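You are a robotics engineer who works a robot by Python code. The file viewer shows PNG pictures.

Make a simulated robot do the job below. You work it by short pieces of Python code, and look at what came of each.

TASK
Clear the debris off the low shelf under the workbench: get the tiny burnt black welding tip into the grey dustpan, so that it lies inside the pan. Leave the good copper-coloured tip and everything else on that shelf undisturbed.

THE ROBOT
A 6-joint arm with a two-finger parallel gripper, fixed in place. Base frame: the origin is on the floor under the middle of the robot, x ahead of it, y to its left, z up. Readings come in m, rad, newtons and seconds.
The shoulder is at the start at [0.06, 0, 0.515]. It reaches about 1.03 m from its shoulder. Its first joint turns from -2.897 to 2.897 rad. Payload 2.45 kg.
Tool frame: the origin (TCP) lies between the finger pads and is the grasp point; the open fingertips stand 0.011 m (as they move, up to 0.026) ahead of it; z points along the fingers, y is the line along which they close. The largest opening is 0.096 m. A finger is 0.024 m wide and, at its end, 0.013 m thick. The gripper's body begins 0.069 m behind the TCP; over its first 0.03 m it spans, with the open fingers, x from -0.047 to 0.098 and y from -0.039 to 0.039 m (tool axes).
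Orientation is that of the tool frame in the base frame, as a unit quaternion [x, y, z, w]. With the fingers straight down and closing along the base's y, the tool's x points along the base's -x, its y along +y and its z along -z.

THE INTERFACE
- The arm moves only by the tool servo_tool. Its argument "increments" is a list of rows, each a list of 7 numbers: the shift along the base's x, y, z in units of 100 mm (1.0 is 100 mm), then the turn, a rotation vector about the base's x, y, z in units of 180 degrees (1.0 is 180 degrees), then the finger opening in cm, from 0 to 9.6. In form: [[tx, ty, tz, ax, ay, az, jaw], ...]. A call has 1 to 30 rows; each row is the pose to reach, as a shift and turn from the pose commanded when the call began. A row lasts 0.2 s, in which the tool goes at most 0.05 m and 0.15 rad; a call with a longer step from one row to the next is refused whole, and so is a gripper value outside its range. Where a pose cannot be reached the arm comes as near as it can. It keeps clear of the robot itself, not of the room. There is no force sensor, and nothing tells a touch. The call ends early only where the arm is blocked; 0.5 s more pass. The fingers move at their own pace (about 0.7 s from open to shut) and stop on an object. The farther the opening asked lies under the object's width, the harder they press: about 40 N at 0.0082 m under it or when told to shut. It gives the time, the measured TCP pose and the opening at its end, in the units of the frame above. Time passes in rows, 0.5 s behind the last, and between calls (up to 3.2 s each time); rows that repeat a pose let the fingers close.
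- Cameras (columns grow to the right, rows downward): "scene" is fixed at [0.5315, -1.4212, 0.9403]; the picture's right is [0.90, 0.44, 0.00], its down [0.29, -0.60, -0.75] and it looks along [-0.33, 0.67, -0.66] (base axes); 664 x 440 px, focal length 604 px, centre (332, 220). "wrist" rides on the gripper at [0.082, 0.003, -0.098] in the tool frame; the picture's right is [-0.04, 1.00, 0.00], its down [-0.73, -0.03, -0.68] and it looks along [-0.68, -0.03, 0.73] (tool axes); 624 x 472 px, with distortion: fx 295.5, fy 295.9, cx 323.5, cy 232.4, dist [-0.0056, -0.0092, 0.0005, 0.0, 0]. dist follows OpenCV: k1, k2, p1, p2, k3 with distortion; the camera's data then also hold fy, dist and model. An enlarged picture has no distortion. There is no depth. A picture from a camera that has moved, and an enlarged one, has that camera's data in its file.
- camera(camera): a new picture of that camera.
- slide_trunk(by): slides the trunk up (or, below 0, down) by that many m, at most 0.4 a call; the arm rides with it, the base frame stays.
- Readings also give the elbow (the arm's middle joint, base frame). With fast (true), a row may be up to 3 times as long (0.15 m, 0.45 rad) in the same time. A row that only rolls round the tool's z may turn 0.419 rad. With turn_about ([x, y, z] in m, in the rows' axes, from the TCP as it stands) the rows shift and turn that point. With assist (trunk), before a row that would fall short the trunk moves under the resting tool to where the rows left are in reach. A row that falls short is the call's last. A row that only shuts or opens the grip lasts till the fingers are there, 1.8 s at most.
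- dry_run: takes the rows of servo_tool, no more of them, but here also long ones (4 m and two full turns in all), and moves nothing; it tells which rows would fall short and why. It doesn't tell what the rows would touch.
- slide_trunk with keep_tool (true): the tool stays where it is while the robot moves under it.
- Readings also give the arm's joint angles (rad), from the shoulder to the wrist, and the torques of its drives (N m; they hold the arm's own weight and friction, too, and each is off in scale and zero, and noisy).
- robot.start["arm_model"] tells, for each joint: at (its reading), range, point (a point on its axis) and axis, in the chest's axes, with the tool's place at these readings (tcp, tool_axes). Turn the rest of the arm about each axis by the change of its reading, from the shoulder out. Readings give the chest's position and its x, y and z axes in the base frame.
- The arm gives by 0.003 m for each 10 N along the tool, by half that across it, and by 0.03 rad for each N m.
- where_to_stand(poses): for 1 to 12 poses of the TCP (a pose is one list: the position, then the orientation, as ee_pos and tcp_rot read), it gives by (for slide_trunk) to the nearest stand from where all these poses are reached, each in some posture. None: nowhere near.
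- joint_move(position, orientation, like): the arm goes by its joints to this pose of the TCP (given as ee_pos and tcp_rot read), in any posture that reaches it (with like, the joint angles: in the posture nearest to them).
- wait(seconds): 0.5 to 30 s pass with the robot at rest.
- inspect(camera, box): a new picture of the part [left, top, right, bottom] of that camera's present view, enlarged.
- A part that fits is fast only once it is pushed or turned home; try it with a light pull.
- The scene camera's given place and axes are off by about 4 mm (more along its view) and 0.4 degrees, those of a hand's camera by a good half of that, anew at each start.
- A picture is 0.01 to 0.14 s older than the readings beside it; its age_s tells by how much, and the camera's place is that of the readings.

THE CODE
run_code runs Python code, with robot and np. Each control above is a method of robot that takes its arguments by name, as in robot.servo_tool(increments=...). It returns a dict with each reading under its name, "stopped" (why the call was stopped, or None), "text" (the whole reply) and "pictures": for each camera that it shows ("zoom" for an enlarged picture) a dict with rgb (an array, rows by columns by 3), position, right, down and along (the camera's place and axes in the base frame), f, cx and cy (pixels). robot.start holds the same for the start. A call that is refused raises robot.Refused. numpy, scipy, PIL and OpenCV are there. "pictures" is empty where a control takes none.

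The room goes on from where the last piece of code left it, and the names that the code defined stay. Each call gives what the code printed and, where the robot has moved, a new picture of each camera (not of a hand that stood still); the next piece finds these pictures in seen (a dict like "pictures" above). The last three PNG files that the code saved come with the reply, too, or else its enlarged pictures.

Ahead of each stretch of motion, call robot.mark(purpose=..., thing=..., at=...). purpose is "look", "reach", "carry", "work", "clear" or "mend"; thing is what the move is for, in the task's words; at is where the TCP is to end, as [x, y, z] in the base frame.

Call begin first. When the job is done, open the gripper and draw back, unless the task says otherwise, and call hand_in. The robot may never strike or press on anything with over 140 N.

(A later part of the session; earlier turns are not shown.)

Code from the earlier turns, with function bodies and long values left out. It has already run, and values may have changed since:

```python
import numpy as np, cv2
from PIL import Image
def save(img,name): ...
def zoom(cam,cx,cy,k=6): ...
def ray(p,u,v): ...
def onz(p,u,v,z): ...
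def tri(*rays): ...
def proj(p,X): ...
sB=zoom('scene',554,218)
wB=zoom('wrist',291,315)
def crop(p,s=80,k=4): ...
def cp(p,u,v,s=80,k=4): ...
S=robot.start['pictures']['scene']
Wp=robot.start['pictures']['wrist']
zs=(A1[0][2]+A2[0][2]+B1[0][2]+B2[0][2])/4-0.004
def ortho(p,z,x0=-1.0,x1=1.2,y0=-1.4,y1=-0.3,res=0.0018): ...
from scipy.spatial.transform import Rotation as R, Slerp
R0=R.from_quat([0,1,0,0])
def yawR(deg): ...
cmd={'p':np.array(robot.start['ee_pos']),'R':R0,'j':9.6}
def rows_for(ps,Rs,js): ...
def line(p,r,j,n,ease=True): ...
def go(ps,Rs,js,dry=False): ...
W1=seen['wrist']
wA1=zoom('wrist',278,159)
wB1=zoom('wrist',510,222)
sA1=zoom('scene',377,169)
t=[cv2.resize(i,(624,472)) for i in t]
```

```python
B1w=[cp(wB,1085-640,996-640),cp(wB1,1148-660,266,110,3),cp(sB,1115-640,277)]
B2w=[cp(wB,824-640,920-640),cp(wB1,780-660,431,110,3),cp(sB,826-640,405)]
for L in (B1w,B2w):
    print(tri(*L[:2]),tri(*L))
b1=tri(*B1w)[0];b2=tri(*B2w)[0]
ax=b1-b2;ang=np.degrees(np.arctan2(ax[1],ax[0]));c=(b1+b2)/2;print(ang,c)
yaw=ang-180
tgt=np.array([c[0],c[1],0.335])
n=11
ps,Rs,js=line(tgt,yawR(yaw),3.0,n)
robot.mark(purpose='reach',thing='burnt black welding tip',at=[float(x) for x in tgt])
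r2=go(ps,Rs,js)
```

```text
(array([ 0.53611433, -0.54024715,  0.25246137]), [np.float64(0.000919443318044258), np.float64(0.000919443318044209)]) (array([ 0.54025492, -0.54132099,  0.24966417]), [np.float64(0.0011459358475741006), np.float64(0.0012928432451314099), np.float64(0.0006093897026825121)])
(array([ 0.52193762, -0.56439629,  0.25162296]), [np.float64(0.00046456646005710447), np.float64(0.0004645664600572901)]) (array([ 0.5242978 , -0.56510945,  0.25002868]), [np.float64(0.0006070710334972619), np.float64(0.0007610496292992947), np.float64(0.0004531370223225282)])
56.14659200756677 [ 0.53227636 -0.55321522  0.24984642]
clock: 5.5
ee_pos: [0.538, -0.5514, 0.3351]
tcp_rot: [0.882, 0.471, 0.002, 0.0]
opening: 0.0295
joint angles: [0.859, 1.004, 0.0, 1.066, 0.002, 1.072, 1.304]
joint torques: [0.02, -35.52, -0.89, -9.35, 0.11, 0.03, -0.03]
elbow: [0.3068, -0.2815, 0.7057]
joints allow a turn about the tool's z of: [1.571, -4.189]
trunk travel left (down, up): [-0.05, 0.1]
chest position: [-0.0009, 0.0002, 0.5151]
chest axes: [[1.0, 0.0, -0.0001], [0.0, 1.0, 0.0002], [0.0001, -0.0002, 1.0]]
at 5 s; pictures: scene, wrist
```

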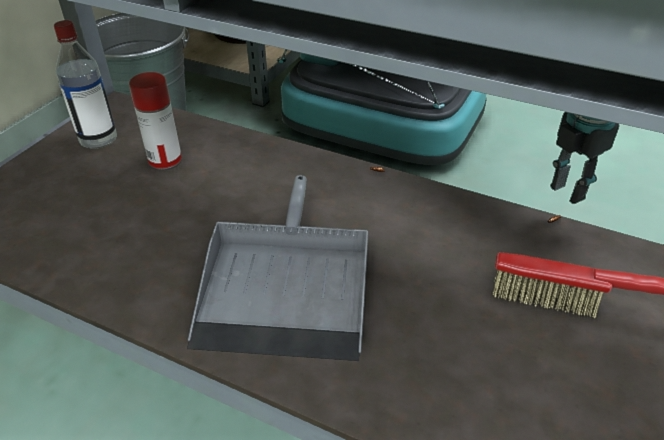

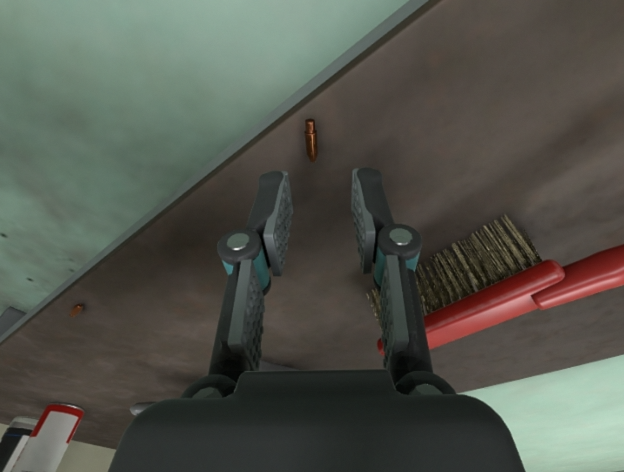

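```python
rc=robot.camera(camera='wrist');print(rc['text']);W2=rc['pictures']['wrist']
print({k:v for k,v in W2.items() if k!='rgb'})
wB2=zoom('wrist',311,140); wF=zoom('wrist',322,185,4); sF=zoom('scene',566,196); wL=zoom('wrist',70,385,4)
Image.fromarray(cv2.resize(wB2['rgb'],None,fx=2,fy=2,interpolation=cv2.INTER_CUBIC)).save('a.png')
Image.fromarray(cv2.resize(sF['rgb'],None,fx=2,fy=2,interpolation=cv2.INTER_CUBIC)).save('b.png')
save(np.hstack([cv2.resize(wF['rgb'],(624,472)),cv2.resize(wL['rgb'],(624,472))]),'c.png')
print(wF['rgb'].shape)
```

```text
taken
{'position': array([ 0.5842, -0.4874,  0.4319]), 'right': array([ 0.8062, -0.5916,  0.0026]), 'down': array([-0.436 , -0.5911,  0.6787]), 'along': array([-0.3999, -0.5483, -0.7345]), 'f': 295.5, 'cx': 323.5, 'cy': 232.4, 'fy': 295.9, 'dist': array([-0.0056, -0.0092,  0.0005,  0.    ,  0.    ]), 'model': 'radial', 'age_s': 0.03}
Traceback (most recent call last):
  File "code11", line 4, in <module>
    wB2=zoom('wrist',311,140); wF=zoom('wrist',322,185,4); sF=zoom('scene',566,196); wL=zoom('wrist',70,385,4)
                                                                                        ~~~~^^^^^^^^^^^^^^^^^^
  File "code4", line 5, in zoom
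    z=robot.inspect(camera=cam,box=[int(round(cx-w/2)),int(round(cy-h/2)),int(round(cx+w/2)),int(round(cy+h/2))])
Refused: -8 is not a number from 0 to 624
at 5 s; pictures: 046_zoom.png, 047_zoom.png, 048_zoom.png
```

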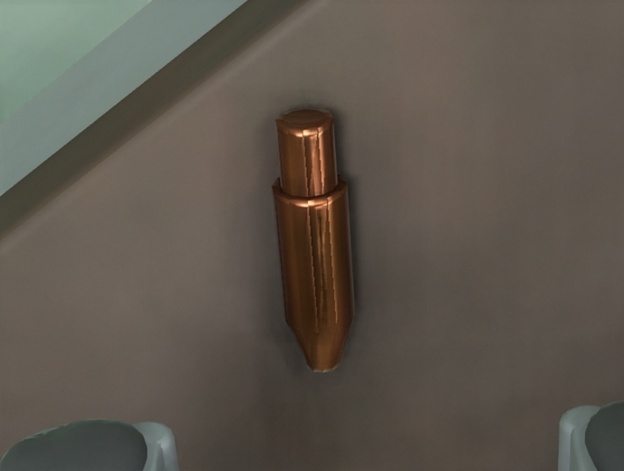

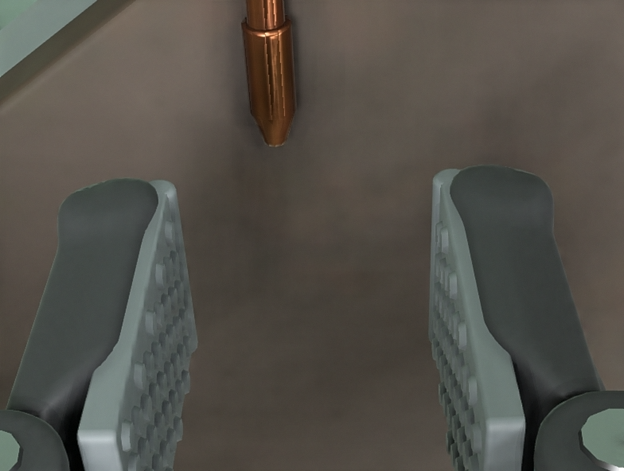

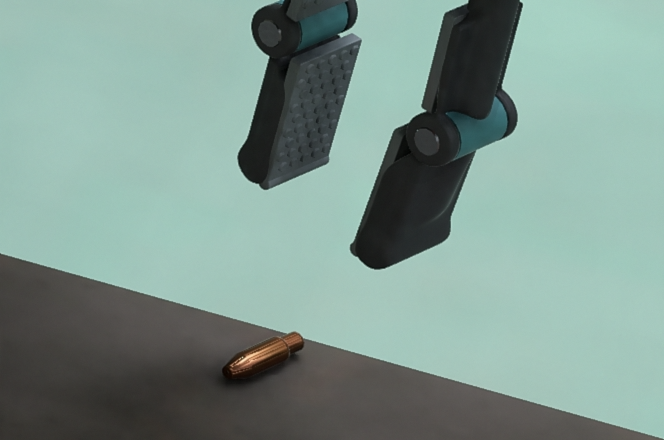

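```python
def box(cam,b): return robot.inspect(camera=cam,box=b)['pictures']['zoom']
t=[box('wrist',[0,370,104,449])['rgb'],box('wrist',[0,290,156,408])['rgb'],box('wrist',[416,236,624,393])['rgb'],box('wrist',[416,79,624,236])['rgb']]
t=[cv2.resize(i,(624,472)) for i in t]
save(np.vstack([np.hstack(t[:2]),np.hstack(t[2:])]),'n2.png')
save(ortho(W2,zs),'ortho.png')
```

```text
at 5 s; pictures: n2.png, ortho.png
```

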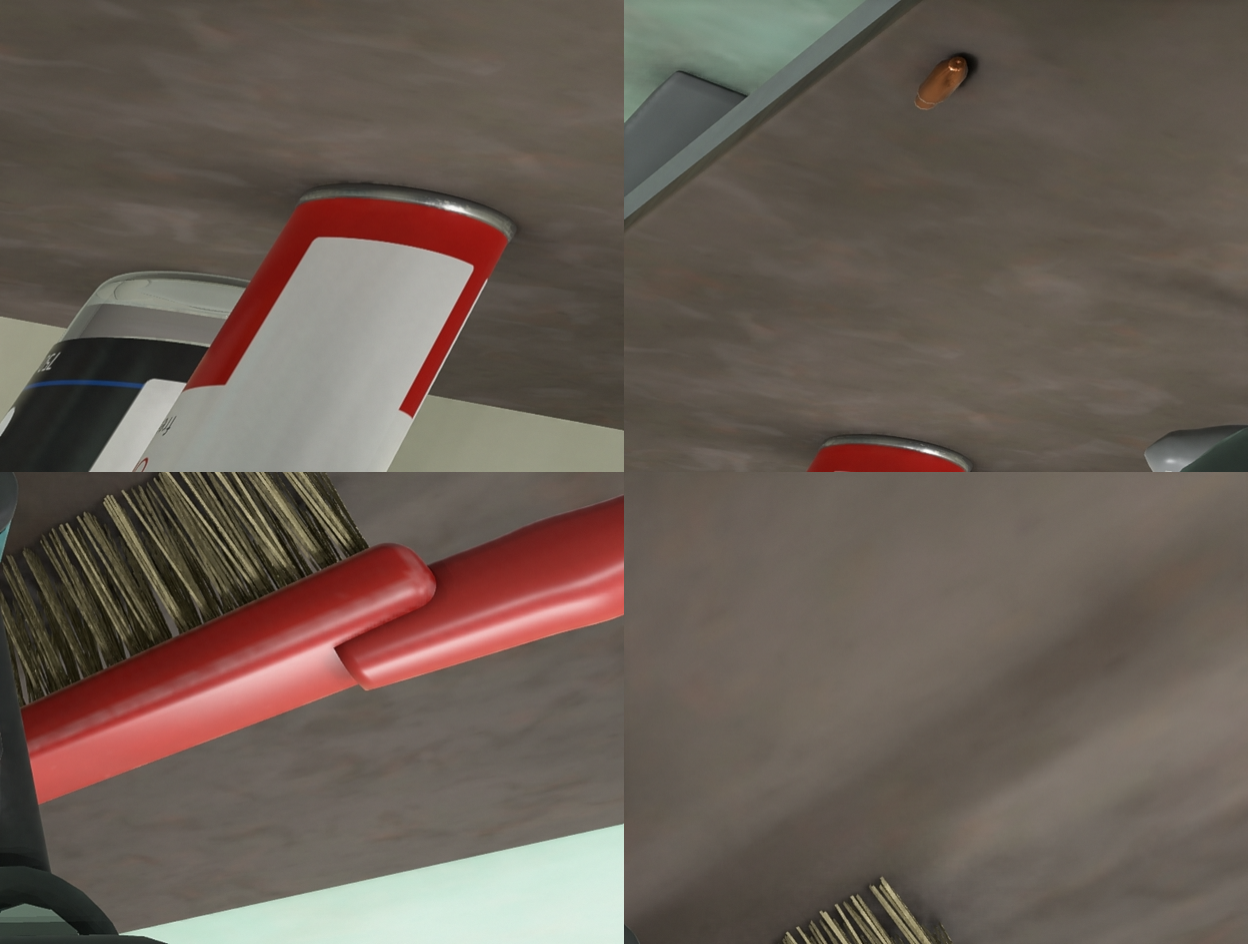

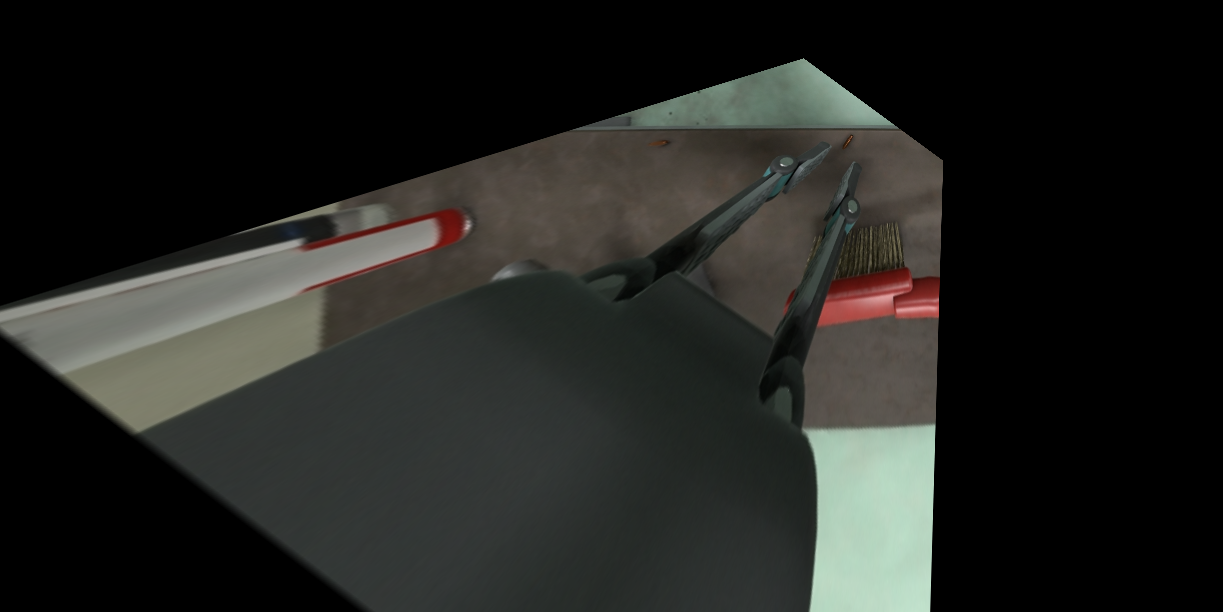

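```python
tp=np.array(r2['ee_pos']);tR=R.from_quat(r2['tcp_rot'])
def tool(X): return tR.inv().apply(np.array(X)-tp)
print('cam in tool',tool(W2['position']))
# fingertip corners
for n,w,s in (('L far',(197,347),(264,188)),('L near',(174,184),(329,161)),('R far',(431,338),(351,250))):
    X,e=tri(ray(wF,*w),ray(sF,*s));print(n,X.round(4),tool(X).round(4),np.round(e,4))
for n,w,sg in (('L far',(197,347),-1),('L near',(176,186),-1),('R far',(431,338),1),('R near',(434,175),1)):
    o,d=ray(wF,*w);o=tool(o);d=tR.inv().apply(d);print(n,(o+d*(sg*0.01475-o[1])/d[1]).round(4))
rb1=ray(wB2,305,122); rb2=ray(wB2,322,364)
for nm,rr,L in (('b1',rb1,B1w),('b2',rb2,B2w)):
    print(nm,'w2+scene',tri(rr,L[2]));print(nm,'w2+w1',tri(rr,L[1]));print(nm,'w2+w0',tri(rr,L[0]));print(nm,'all',tri(rr,*L))
o,d=ray(wB2,312,260);print('dia',(353-278)/wB2['f']*np.dot(c-o,wB2['along']))
Image.fromarray(cv2.resize(wB2['rgb'][60:420,180:440],None,fx=3,fy=3,interpolation=cv2.INTER_CUBIC)).save('a.png')
Image.fromarray(cv2.resize(sF['rgb'][100:400,200:480],None,fx=4,fy=4,interpolation=cv2.INTER_CUBIC)).save('b.png')
```

```text
cam in tool [ 0.07922468  0.00297848 -0.09651559]
L far [ 0.517  -0.5567  0.3116] [-0.0162 -0.0145  0.0234] [0.0025 0.0025]
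L near [ 0.5309 -0.5366  0.3118] [ 0.0083 -0.0142  0.0233] [0.0027 0.0027]
R far [ 0.5428 -0.5738  0.3114] [-0.016   0.0164  0.0237] [0.0031 0.0031]
L far [-0.0071 -0.0148  0.0103]
L near [ 0.0135 -0.0148  0.0119]
R far [-0.0276  0.0148  0.0359]
R near [-0.0023  0.0148  0.0383]
b1 w2+scene (array([ 0.53776164, -0.54197761,  0.25166374]), [np.float64(0.003125550961165183), np.float64(0.0031255509611651726)])
b1 w2+w1 (array([ 0.53533616, -0.54057582,  0.25416687]), [np.float64(0.00028846315270536726), np.float64(0.0002884631527054826)])
b1 w2+w0 (array([ 0.53488574, -0.54039382,  0.25264786]), [np.float64(0.0008968667799348912), np.float64(0.0008968667799350268)])
b1 all (array([ 0.53776824, -0.54121275,  0.25125863]), [np.float64(0.003197783387854841), np.float64(0.0014025274402842697), np.float64(0.0005961819821687462), np.float64(0.0031716362949458987)])
b2 w2+scene (array([ 0.52194876, -0.5649674 ,  0.25142616]), [np.float64(0.0028978708617505857), np.float64(0.0028978708617507297)])
b2 w2+w1 (array([ 0.51992427, -0.56347881,  0.25408864]), [np.float64(8.252123466097231e-05), np.float64(8.252123466077573e-05)])
b2 w2+w0 (array([ 0.51946451, -0.563872  ,  0.25283461]), [np.float64(0.00021470548548146393), np.float64(0.00021470548548146334)])
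b2 all (array([ 0.52205139, -0.56465967,  0.25144978]), [np.float64(0.0029406059992167855), np.float64(0.0005881967817438235), np.float64(0.00041828527840953686), np.float64(0.0028777197634649175)])
dia 0.008077699997274543
at 5 s; pictures: a.png, b.png
```

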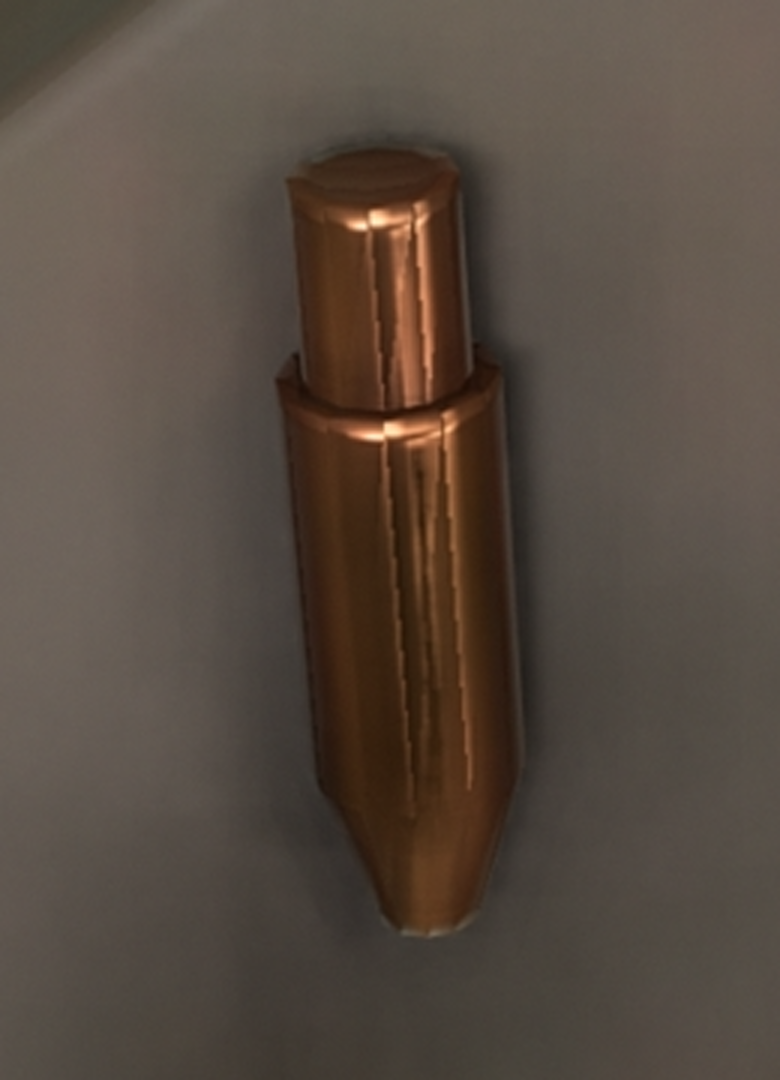

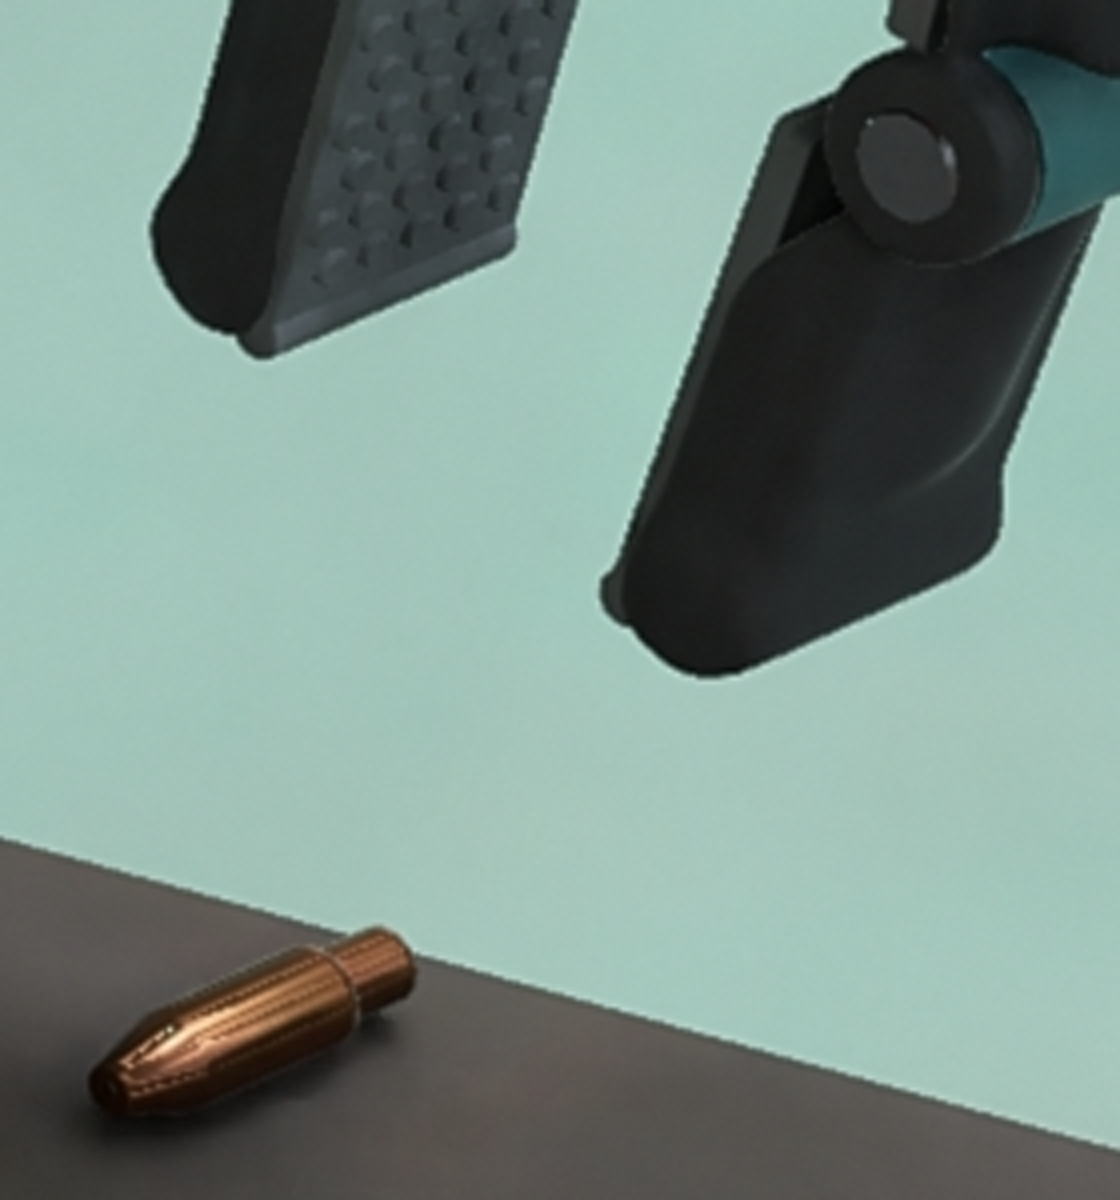

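```python
print(rc.keys())
tgt=cmd['p']+np.array([-0.0068,0.0017,-0.047])
robot.mark(purpose='reach',thing='burnt black welding tip',at=[0.530,-0.552,0.287])
r3=go(*line(tgt,cmd['R'],2.2,4))
W3=robot.camera(camera='wrist')['pictures']['wrist'];print(W3['position'])
wF3=zoom('wrist',322,185,4); sF3=zoom('scene',556,212)
Image.fromarray(cv2.resize(wF3['rgb'],None,fx=2,fy=2,interpolation=cv2.INTER_CUBIC)).save('a.png')
Image.fromarray(cv2.resize(sF3['rgb'][70:370,200:480],None,fx=4,fy=4,interpolation=cv2.INTER_CUBIC)).save('b.png')
```

```text
dict_keys(['stopped', 'text', 'taken', 'pictures'])
clock: 7.2
ee_pos: [0.526, -0.5507, 0.2899]
tcp_rot: [0.883, 0.469, 0.0, -0.001]
opening: 0.0269
joint angles: [0.869, 1.044, 0.0, 1.112, 0.002, 0.988, 1.295]
joint torques: [0.4, -35.94, -1.28, -8.95, 0.14, 0.05, -0.15]
elbow: [0.306, -0.2913, 0.6903]
joints allow a turn about the tool's z of: [1.571, -4.189]
trunk travel left (down, up): [-0.05, 0.1]
chest position: [-0.0009, 0.0002, 0.5151]
chest axes: [[1.0, 0.0, -0.0001], [0.0, 1.0, 0.0002], [0.0001, -0.0002, 1.0]]
[ 0.5754 -0.4867  0.3877]
at 7 s; pictures: scene, wrist, a.png, b.png
```

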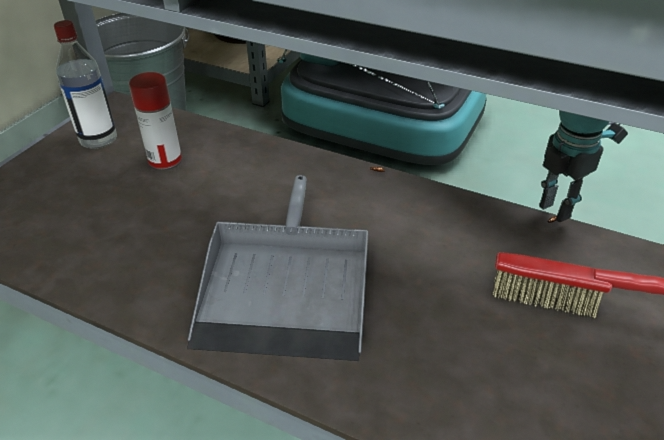

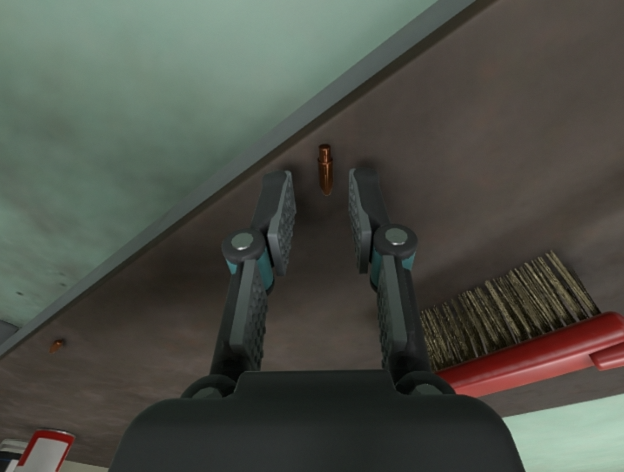

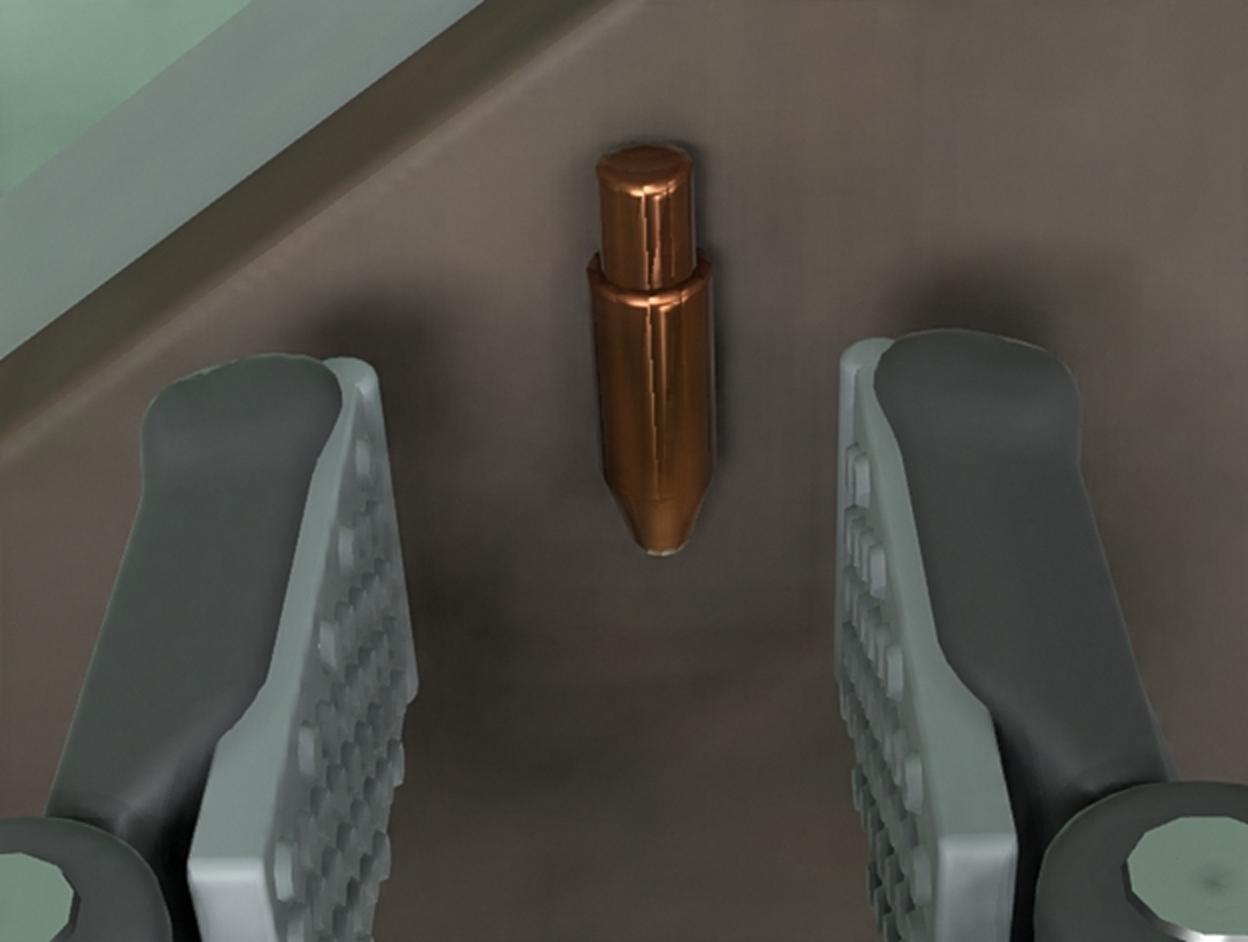

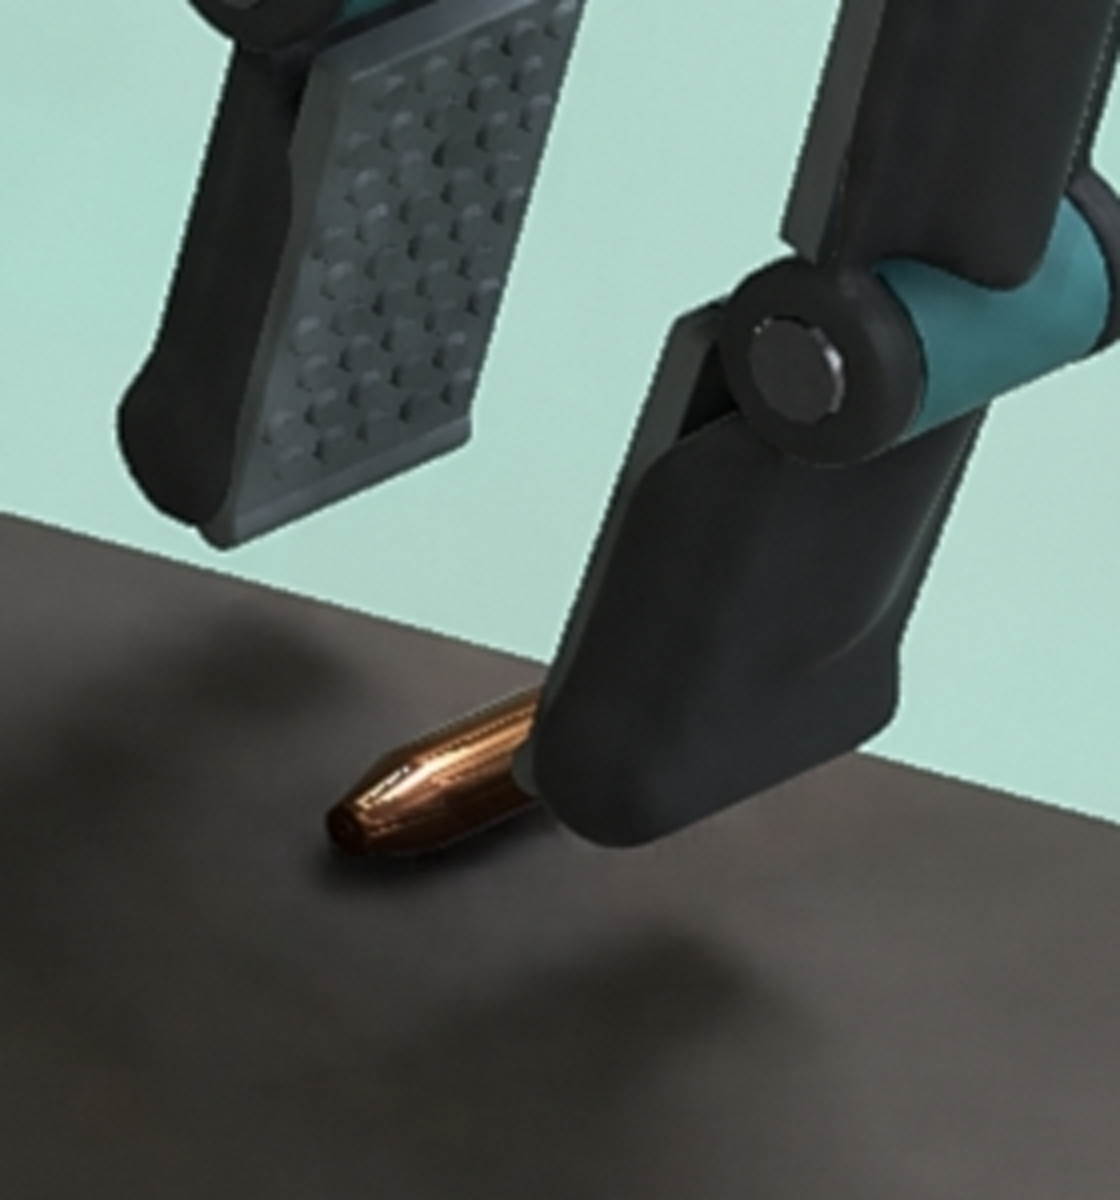

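```python
def w3(u,v): return ray(wF3,(u+.5)/2-.5,(v+.5)/2-.5)
def s3(u,v): return ray(sF3,200+(u+.5)/4-.5,70+(v+.5)/4-.5)
P={}
for n,w,s in (('Lf',(412,695),(230,540)),('Ln',(370,368),(467,438)),('Rf',(838,678),(520,775))):
    X,e=tri(w3(*w),s3(*s));P[n]=X;print(n,X.round(4),np.round(e,4))
b1,e1=tri(w3(645,164),B1w[2]);b2,e2=tri(w3(661,542),B2w[2]);print(b1,e1,b2,e2)
print('wrist only',tri(w3(645,164),B1w[1],rb1),tri(w3(661,542),B2w[1],rb2))
fc=(P['Ln']+P['Rf'])/2;bc=(b1+b2)/2;d=bc-fc;print(fc,bc,d,cmd['R'].inv().apply(d),np.linalg.norm(P['Rf']-P['Lf']))
```

```text
Lf [ 0.5088 -0.5564  0.2673] [0.0026 0.0026]
Ln [ 0.522  -0.5366  0.2665] [0.0024 0.0024]
Rf [ 0.5319 -0.5724  0.2662] [0.0029 0.0029]
[ 0.53826713 -0.54182779  0.25135667] [np.float64(0.0026010123874368497), np.float64(0.0026010123874365214)] [ 0.52239309 -0.56527872  0.25152156] [np.float64(0.002440266352687716), np.float64(0.0024402663526876135)]
wrist only (array([ 0.53575506, -0.5407123 ,  0.25375018]), [np.float64(0.0005277505179584283), np.float64(0.00021334041017092987), np.float64(0.000627640437505468)]) (array([ 0.5202785 , -0.56372126,  0.25376489]), [np.float64(0.00047761182424677925), np.float64(0.00012114707684721785), np.float64(0.0004704022371179681)])
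[ 0.52696488 -0.55448977  0.2663728 ] [ 0.53033011 -0.55355325  0.25143912] [ 0.00336523  0.00093651 -0.01493368] [0.00265241 0.002273   0.01493368] 0.028095596649612788
at 7 s; pictures: none, as the robot has not moved
```

```python
tgt=cmd['p']+np.array([0.003,0.0007,-0.015])
robot.mark(purpose='reach',thing='burnt black welding tip',at=[0.529,-0.551,0.275])
ps,Rs,js=line(tgt,cmd['R'],2.2,3)
ps+= [tgt,tgt];Rs+=[Rs[-1]]*2;js+=[2.2,0.0]
r4=go(ps,Rs,js)
wF4=zoom('wrist',322,195,4); sF4=zoom('scene',556,212)
Image.fromarray(cv2.resize(wF4['rgb'],None,fx=1.5,fy=1.5,interpolation=cv2.INTER_CUBIC)).save('a.png')
Image.fromarray(cv2.resize(sF4['rgb'][70:370,200:480],None,fx=3,fy=3,interpolation=cv2.INTER_CUBIC)).save('b.png')
```

```text
clock: 9.0
ee_pos: [0.5295, -0.5503, 0.2719]
tcp_rot: [0.883, 0.469, 0.0, -0.001]
opening: 0.0083
joint angles: [0.866, 1.073, 0.0, 1.096, 0.002, 0.974, 1.299]
joint torques: [0.11, -36.92, -1.03, -8.64, 0.09, -0.02, -0.03]
elbow: [0.31, -0.2931, 0.6775]
joints allow a turn about the tool's z of: [1.571, -4.189]
trunk travel left (down, up): [-0.05, 0.1]
chest position: [-0.0009, 0.0002, 0.5151]
chest axes: [[1.0, 0.0, -0.0001], [0.0, 1.0, 0.0002], [0.0001, -0.0002, 1.0]]
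at 9 s; pictures: scene, wrist, a.png, b.png
```

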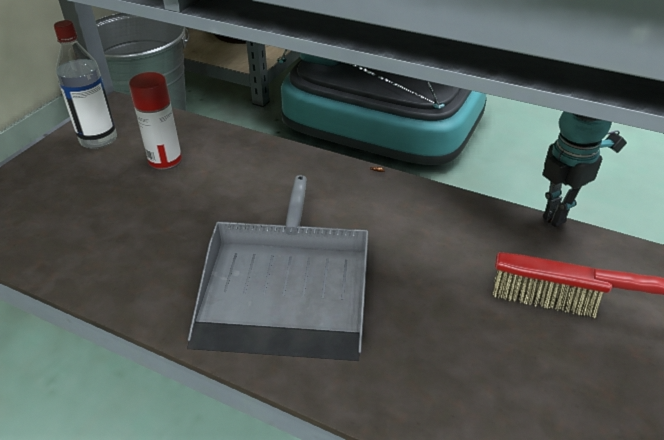

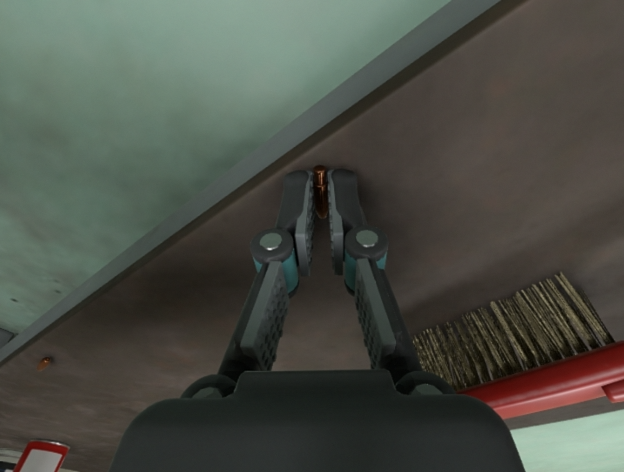

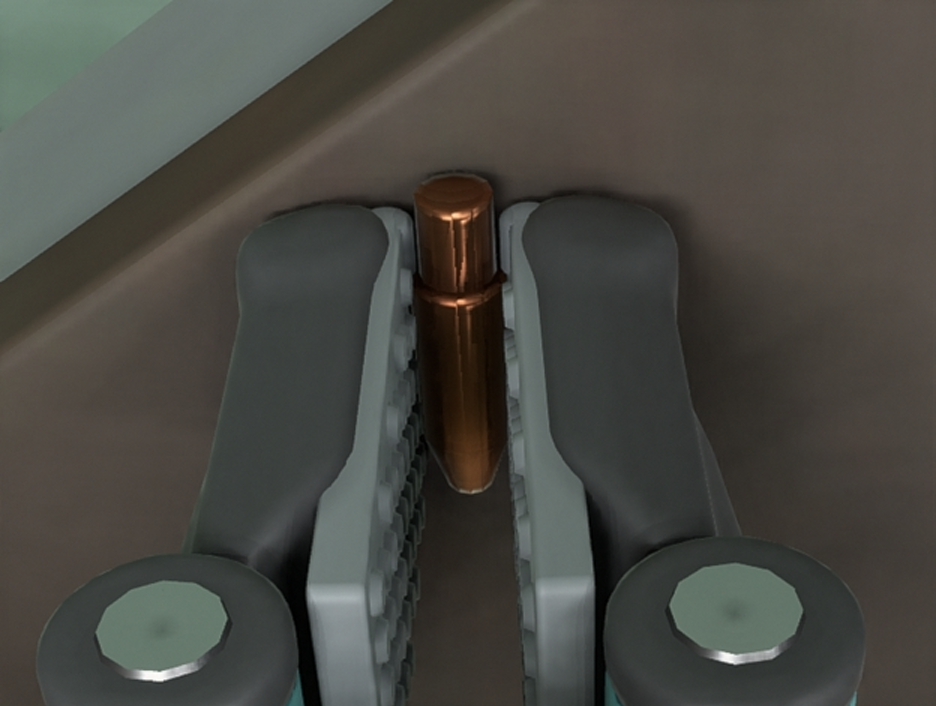

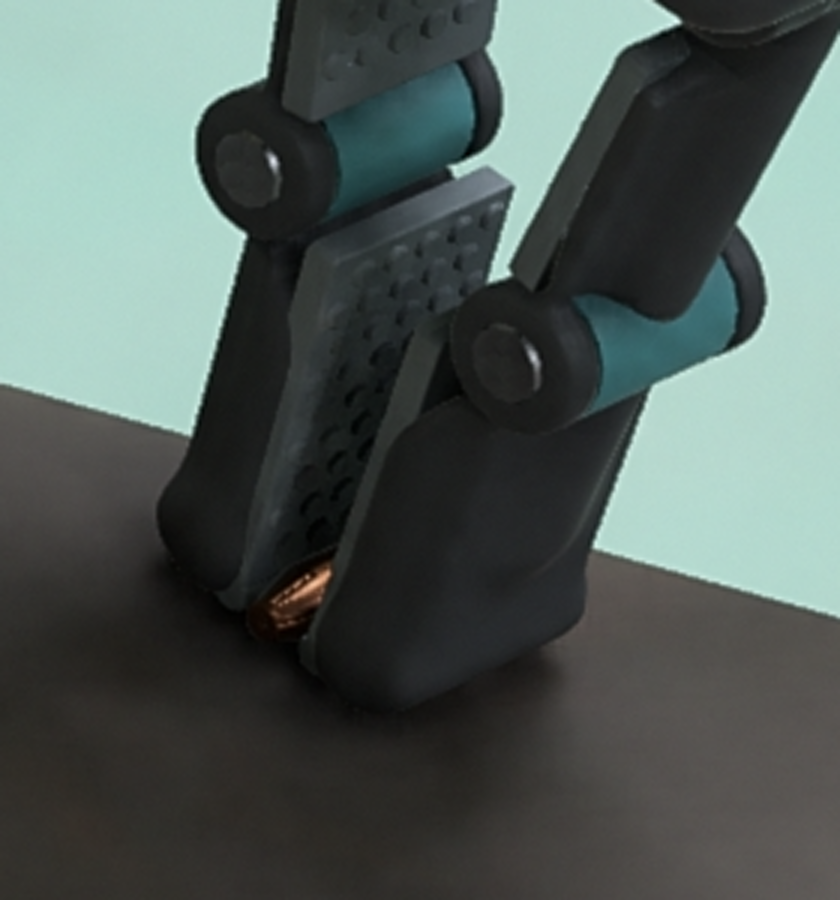

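```python
zs=0.247
for n,(u,v) in dict(lipL=(188,348.5),lipR=(359,360.5),flL=(221.5,243),flR=(364,251.5),edgeL=(196,322),edgeR=(359,332.5)).items(): print(n,onz(S,u,v,zs+0.002).round(3))
print('wall top R',tri(ray(S,367.5,230.5),ray(W1,291.5,299.5)),tri(ray(S,367.5,230.5),ray(Wp,144,257)))
print('handle end',tri(ray(S,300.5,177.5),ray(Wp,135,184)))
print('handle root',tri(ray(S,291.5,232),ray(Wp,80,203)))
print('wall top L',onz(S,217.5,223,0.305))
print('brush',tri(ray(S,498,254),ray(Wp,201,321)))
am=robot.start['arm_model']
def fk(q):
    T=np.eye(4);pts=[]
    for i in range(7):
        p=np.array(am['point'][i]);a=np.array(am['axis'][i]);pts.append((T@np.r_[p,1])[:3])
        M=np.eye(4);Rm=R.from_rotvec(a*(q[i]-am['at'][i])).as_matrix();M[:3,:3]=Rm;M[:3,3]=p-Rm@p;T=T@M
    off=np.array([-0.0009,0.0002,0.5151])
    return (T@np.r_[am['tcp'],1])[:3]+off,R.from_matrix(T[:3,:3]@np.array(am['tool_axes']).T),np.array(pts)+off
print(fk(r4['joint angles']))
from scipy.optimize import least_squares
def ik(p,r,q0):
    idx=[0,1,3,4,5,6]
    def f(x):
        q=np.zeros(7);q[idx]=x;a,b,_=fk(q);return np.r_[a-p,0.2*(b*r.inv()).as_rotvec()]
    s=least_squares(f,np.array(q0)[idx]);q=np.zeros(7);q[idx]=s.x;return q,np.linalg.norm(s.fun)
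```

```text
lipL [ 0.128 -1.052  0.249]
lipR [ 0.35  -0.966  0.249]
flL [ 0.051 -0.855  0.249]
flR [ 0.27  -0.77   0.249]
edgeL [ 0.111 -1.009  0.249]
edgeR [ 0.33  -0.923  0.249]
wall top R (array([ 0.27122405, -0.76677769,  0.29409118]), [np.float64(0.0019333070541421745), np.float64(0.0019333070541421435)]) (array([ 0.2720534 , -0.76875917,  0.29462314]), [np.float64(0.002005931278544178), np.float64(0.002005931278544207)])
handle end (array([ 0.11956157, -0.7062429 ,  0.30534409]), [np.float64(0.0013747162939026232), np.float64(0.0013747162939025254)])
handle root (array([ 0.16093263, -0.8175173 ,  0.28719689]), [np.float64(0.0028231865447225536), np.float64(0.0028231865447225207)])
wall top L [ 0.05867794 -0.86537802  0.305     ]
brush (array([ 0.47122158, -0.73433104,  0.29880051]), [np.float64(0.0012915232124481356), np.float64(0.0012915232124481126)])
(array([ 0.52856122, -0.55117935,  0.27393462]), Rotation.from_matrix(array([[ 5.60668112e-01,  8.28040583e-01,  2.46132194e-04],
                            [ 8.28038615e-01, -5.60667384e-01,  2.03369696e-03],
                            [ 1.82198191e-03, -9.36422072e-04, -9.99997902e-01]])), array([[ 5.91000000e-02,  2.00000000e-04,  3.40200000e-01],
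       [ 5.90380188e-02,  2.71947990e-04,  5.15200003e-01],
       [ 1.30087533e-01, -8.32527291e-02,  5.74791402e-01],
       [ 3.08284925e-01, -2.92662464e-01,  6.78666482e-01],
       [ 3.88701176e-01, -3.87268946e-01,  6.42509185e-01],
       [ 5.28495951e-01, -5.51614976e-01,  4.95534176e-01],
       [ 5.28507296e-01, -5.51458114e-01,  4.25534353e-01]]))
at 9 s; pictures: none, as the robot has not moved
```

```python
from scipy.interpolate import CubicSpline, PchipInterpolator
p0=cmd['p'].copy();Rg=cmd['R']
off=np.array([0.002,0.0,0.0])
def ori(dyaw,tilt,az=-76):
    a=np.radians(az);axis=np.array([np.sin(a),-np.cos(a),0])
    return R.from_rotvec(axis*np.radians(tilt))*R.from_euler('z',dyaw,degrees=True)*Rg
Rf=ori(-116,30);print(Rf.as_matrix().round(2))
tipf=np.array([0.224,-0.8785,0.247+0.003+0.0064+0.012])
pf=tipf-Rf.apply([0,0,0.0255]);print(pf)
keys=np.array([[*p0,0,0],[p0[0]-0.004,p0[1]-0.003,0.305,-3,0],[0.485,-0.575,0.333,-18,1],[0.40,-0.665,0.34,-52,9],[0.305,-0.78,0.342,-88,21],[0.232,-0.857,0.335,-111,29],[*pf,-116,30]])
kt=[0,2,5,9,13,17,20]
sp=PchipInterpolator(kt,keys)
K=sp(np.arange(1,21));PS=[k[:3] for k in K];RS=[ori(k[3],k[4]) for k in K]
q=r4['joint angles']
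for i,(p,r) in enumerate(zip(PS,RS)):
    q,e=ik(p,r,q);_,_,pts=fk(q)
    a,b=pts[4],pts[5];zz=a[2]+(b[2]-a[2])*np.clip((-0.535-a[1])/(b[1]-a[1]),0,1)
    print(i+1,p.round(3),q.round(2),round(e,4),'elbow',pts[3].round(2),'fore@edge',round(zz,3),'wrist',b.round(2))
go(PS,RS,[0]*20,dry=True)
# where would the last unseen strip appear after row 5
Rc=Rg.inv()*R.from_matrix(np.array([W3['right'],W3['down'],W3['along']]).T)
M=(RS[4]*Rc).as_matrix();pp=dict(position=PS[4]+RS[4].apply([0.081,0.002,-0.098]),right=M[:,0],down=M[:,1],along=M[:,2],f=295.5,cx=323.5,cy=232.4)
for X in ([-0.45,-0.54,0.25],[-0.25,-0.54,0.25],[-0.3,-0.66,0.25],[-0.45,-0.66,0.25]): print(np.round(proj(pp,X)))
```

```text
[[ 0.47 -0.87  0.12]
 [-0.74 -0.47 -0.49]
 [ 0.48  0.14 -0.87]]
[ 0.2209155  -0.86612873  0.29048365]
1 [ 0.527 -0.552  0.291] [0.87 1.05 0.   1.1  0.   0.99 1.31] 0.0 elbow [ 0.31 -0.29  0.69] fore@edge 0.527 wrist [ 0.53 -0.55  0.51]
2 [ 0.524 -0.554  0.305] [0.87 1.03 0.   1.1  0.   1.01 1.34] 0.0 elbow [ 0.3  -0.29  0.7 ] fore@edge 0.542 wrist [ 0.52 -0.55  0.53]
3 [ 0.516 -0.558  0.317] [ 0.88  1.    0.    1.11 -0.    1.02  1.39] 0.0 elbow [ 0.3  -0.29  0.7 ] fore@edge 0.556 wrist [ 0.52 -0.56  0.54]
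4 [ 0.502 -0.565  0.327] [ 0.91  0.98  0.    1.14 -0.    1.02  1.46] 0.0 elbow [ 0.29 -0.29  0.71] fore@edge 0.571 wrist [ 0.5  -0.56  0.55]
5 [ 0.485 -0.575  0.333] [ 0.93  0.96  0.    1.16 -0.01  1.01  1.55] 0.0 elbow [ 0.28 -0.29  0.72] fore@edge 0.582 wrist [ 0.48 -0.57  0.55]
6 [ 0.467 -0.59   0.336] [ 0.96  0.95  0.    1.17 -0.02  0.98  1.65] 0.0 elbow [ 0.27 -0.3   0.72] fore@edge 0.593 wrist [ 0.46 -0.58  0.56]
7 [ 0.446 -0.613  0.338] [ 1.    0.95  0.    1.17 -0.03  0.95  1.76] 0.0 elbow [ 0.25 -0.3   0.73] fore@edge 0.604 wrist [ 0.44 -0.6   0.56]
8 [ 0.423 -0.639  0.339] [ 1.04  0.95  0.    1.16 -0.04  0.92  1.89] 0.0 elbow [ 0.24 -0.31  0.72] fore@edge 0.615 wrist [ 0.42 -0.61  0.56]
9 [ 0.4   -0.665  0.34 ] [ 1.09  0.96  0.    1.15 -0.05  0.88  2.01] 0.0 elbow [ 0.23 -0.32  0.72] fore@edge 0.624 wrist [ 0.39 -0.63  0.56]
10 [ 0.376 -0.693  0.341] [ 1.13  0.97  0.    1.13 -0.05  0.84  2.13] 0.0 elbow [ 0.22 -0.33  0.72] fore@edge 0.631 wrist [ 0.37 -0.65  0.56]
11 [ 0.352 -0.724  0.341] [ 1.18  0.99  0.    1.09 -0.05  0.8   2.26] 0.0 elbow [ 0.2  -0.34  0.71] fore@edge 0.637 wrist [ 0.34 -0.67  0.56]
12 [ 0.327 -0.754  0.342] [ 1.22  1.02  0.    1.05 -0.05  0.76  2.37] 0.0 elbow [ 0.19 -0.35  0.7 ] fore@edge 0.64 wrist [ 0.31 -0.69  0.55]
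13 [ 0.305 -0.78   0.342] [ 1.26  1.04  0.    1.01 -0.04  0.73  2.46] 0.0 elbow [ 0.18 -0.36  0.69] fore@edge 0.64 wrist [ 0.29 -0.7   0.55]
14 [ 0.283 -0.804  0.342] [ 1.3   1.07  0.    0.96 -0.02  0.7   2.54] 0.0 elbow [ 0.16 -0.37  0.68] fore@edge 0.639 wrist [ 0.26 -0.72  0.54]
15 [ 0.261 -0.827  0.34 ] [1.33 1.11 0.   0.9  0.   0.68 2.6 ] 0.0 elbow [ 0.15 -0.38  0.67] fore@edge 0.634 wrist [ 0.24 -0.73  0.54]
16 [ 0.243 -0.846  0.338] [1.36 1.14 0.   0.84 0.03 0.67 2.66] 0.0 elbow [ 0.14 -0.39  0.65] fore@edge 0.628 wrist [ 0.22 -0.75  0.53]
17 [ 0.232 -0.857  0.335] [1.38 1.17 0.   0.81 0.04 0.66 2.7 ] 0.0 elbow [ 0.14 -0.39  0.64] fore@edge 0.623 wrist [ 0.21 -0.75  0.53]
18 [ 0.226 -0.862  0.327] [1.39 1.19 0.   0.79 0.05 0.65 2.72] 0.0 elbow [ 0.13 -0.39  0.63] fore@edge 0.616 wrist [ 0.2  -0.76  0.52]
19 [ 0.222 -0.865  0.31 ] [1.39 1.21 0.   0.78 0.06 0.63 2.74] 0.0 elbow [ 0.13 -0.4   0.62] fore@edge 0.604 wrist [ 0.2  -0.76  0.5 ]
20 [ 0.221 -0.866  0.29 ] [1.39 1.24 0.   0.77 0.06 0.61 2.75] 0.0 elbow [ 0.13 -0.4   0.61] fore@edge 0.59 wrist [ 0.19 -0.76  0.48]
every row is in reach
[ 76. 440.]
[ 89. 418.]
[147. 433.]
[131. 447.]
at 9 s; pictures: scene, wrist
```

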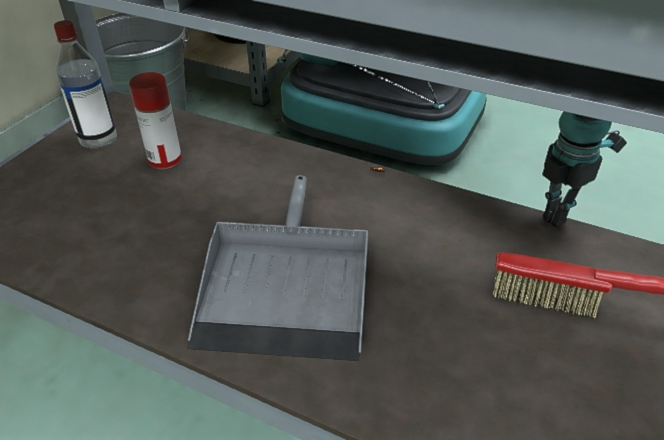

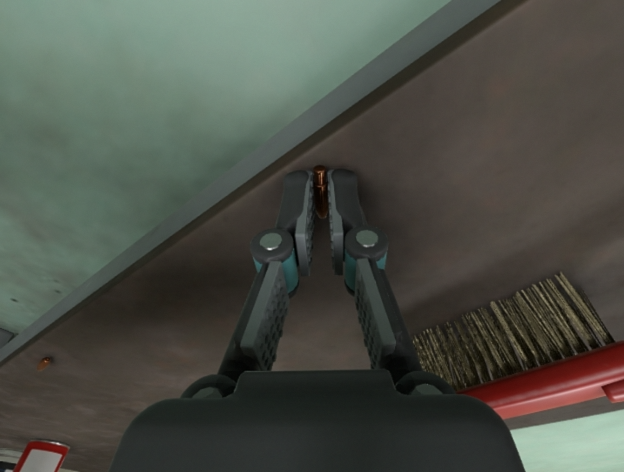

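```python
keys=np.array([[*p0,0,0],[p0[0]-0.005,p0[1]-0.005,0.303,-3,0],[0.50,-0.585,0.325,-12,0],[0.415,-0.678,0.334,-46,1],[0.315,-0.78,0.338,-84,13],[0.233,-0.857,0.332,-111,28],[*pf,-116,30]])
kt=[0,2,4,8,12,16,19]
K=PchipInterpolator(kt,keys)(np.arange(1,20));PS=[k[:3] for k in K];RS=[ori(k[3],k[4]) for k in K]
q=r4['joint angles']
for i,(p,r) in enumerate(zip(PS,RS)):
    q,e=ik(p,r,q);_,_,pts=fk(q)
    a,b=pts[4],pts[5];zz=a[2]+(b[2]-a[2])*np.clip((-0.535-a[1])/(b[1]-a[1]),0,1)
    print(i+1,p.round(3),q.round(2),round(e,4),'elbow',pts[3].round(2),'fore@edge',round(zz,3))
d=go(PS,RS,[0]*19,dry=True)
if 'every row' in d['text']:
    robot.mark(purpose='carry',thing='burnt black welding tip',at=[float(x) for x in pf])
    r5=go(PS[:4],RS[:4],[0]*4)
    a=zoom('wrist',322,195,4)['rgb'];b=box('wrist',[0,372,132,472])['rgb']
    save(np.hstack([cv2.resize(a,(624,472)),cv2.resize(b,(624,472))]),'a.png')
```

```text
1 [ 0.527 -0.552  0.289] [0.87 1.05 0.   1.1  0.   0.99 1.31] 0.0 elbow [ 0.31 -0.29  0.69] fore@edge 0.525
2 [ 0.523 -0.556  0.303] [0.88 1.03 0.   1.1  0.   1.01 1.34] 0.0 elbow [ 0.3  -0.29  0.69] fore@edge 0.542
3 [ 0.514 -0.567  0.316] [0.89 1.02 0.   1.08 0.   1.04 1.38] 0.0 elbow [ 0.29 -0.29  0.7 ] fore@edge 0.562
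4 [ 0.5   -0.585  0.325] [0.93 1.03 0.   1.04 0.   1.07 1.45] 0.0 elbow [ 0.29 -0.3   0.7 ] fore@edge 0.581
5 [ 0.483 -0.605  0.328] [ 0.96  1.04  0.    1.01 -0.    1.09  1.53] 0.0 elbow [ 0.28 -0.31  0.69] fore@edge 0.594
6 [ 0.462 -0.628  0.331] [ 1.    1.06  0.    0.96 -0.    1.11  1.64] 0.0 elbow [ 0.27 -0.32  0.68] fore@edge 0.605
7 [ 0.438 -0.653  0.333] [ 1.04  1.08  0.    0.91 -0.    1.14  1.76] 0.0 elbow [ 0.25 -0.33  0.67] fore@edge 0.614
8 [ 0.415 -0.678  0.334] [ 1.09  1.12  0.    0.84 -0.    1.17  1.88] 0.0 elbow [ 0.24 -0.35  0.66] fore@edge 0.619
9 [ 0.391 -0.704  0.335] [ 1.13  1.14  0.    0.79 -0.01  1.17  2.01] 0.0 elbow [ 0.23 -0.36  0.65] fore@edge 0.622
10 [ 0.365 -0.73   0.337] [ 1.17  1.15  0.    0.77 -0.02  1.13  2.14] 0.0 elbow [ 0.21 -0.36  0.65] fore@edge 0.625
11 [ 0.339 -0.756  0.338] [ 1.21  1.15  0.    0.77 -0.02  1.06  2.27] 0.0 elbow [ 0.2  -0.37  0.65] fore@edge 0.628
12 [ 0.315 -0.78   0.338] [ 1.25  1.15  0.    0.76 -0.02  1.    2.39] 0.0 elbow [ 0.18 -0.38  0.65] fore@edge 0.629
13 [ 0.291 -0.803  0.338] [ 1.29  1.16  0.    0.76 -0.01  0.92  2.49] 0.0 elbow [ 0.17 -0.38  0.64] fore@edge 0.628
14 [ 0.266 -0.827  0.336] [ 1.33  1.17  0.    0.77 -0.    0.83  2.58] 0.0 elbow [ 0.16 -0.39  0.64] fore@edge 0.626
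15 [ 0.245 -0.846  0.335] [1.36 1.17 0.   0.78 0.02 0.74 2.66] 0.0 elbow [ 0.14 -0.39  0.64] fore@edge 0.623
16 [ 0.233 -0.857  0.332] [1.38 1.18 0.   0.78 0.04 0.7  2.7 ] 0.0 elbow [ 0.14 -0.39  0.64] fore@edge 0.62
17 [ 0.227 -0.862  0.324] [1.39 1.19 0.   0.78 0.05 0.67 2.73] 0.0 elbow [ 0.13 -0.39  0.63] fore@edge 0.614
18 [ 0.223 -0.865  0.309] [1.39 1.22 0.   0.78 0.06 0.63 2.75] 0.0 elbow [ 0.13 -0.4   0.62] fore@edge 0.603
19 [ 0.221 -0.866  0.29 ] [1.39 1.24 0.   0.77 0.06 0.61 2.75] 0.0 elbow [ 0.13 -0.4   0.61] fore@edge 0.59
every row is in reach
clock: 10.3
ee_pos: [0.5017, -0.5849, 0.3259]
tcp_rot: [0.927, 0.374, 0.002, -0.001]
opening: 0.0083
joint angles: [0.925, 1.023, 0.0, 1.051, 0.003, 1.068, 1.447]
joint torques: [0.17, -37.32, -0.95, -9.1, 0.13, -0.11, -0.1]
elbow: [0.2854, -0.2992, 0.6985]
joints allow a turn about the tool's z of: [1.571, -4.363]
trunk travel left (down, up): [-0.05, 0.1]
chest position: [-0.0008, 0.0002, 0.5151]
chest axes: [[1.0, -0.0001, -0.0001], [0.0001, 1.0, 0.0002], [0.0001, -0.0002, 1.0]]
at 10 s; pictures: scene, wrist, a.png
```

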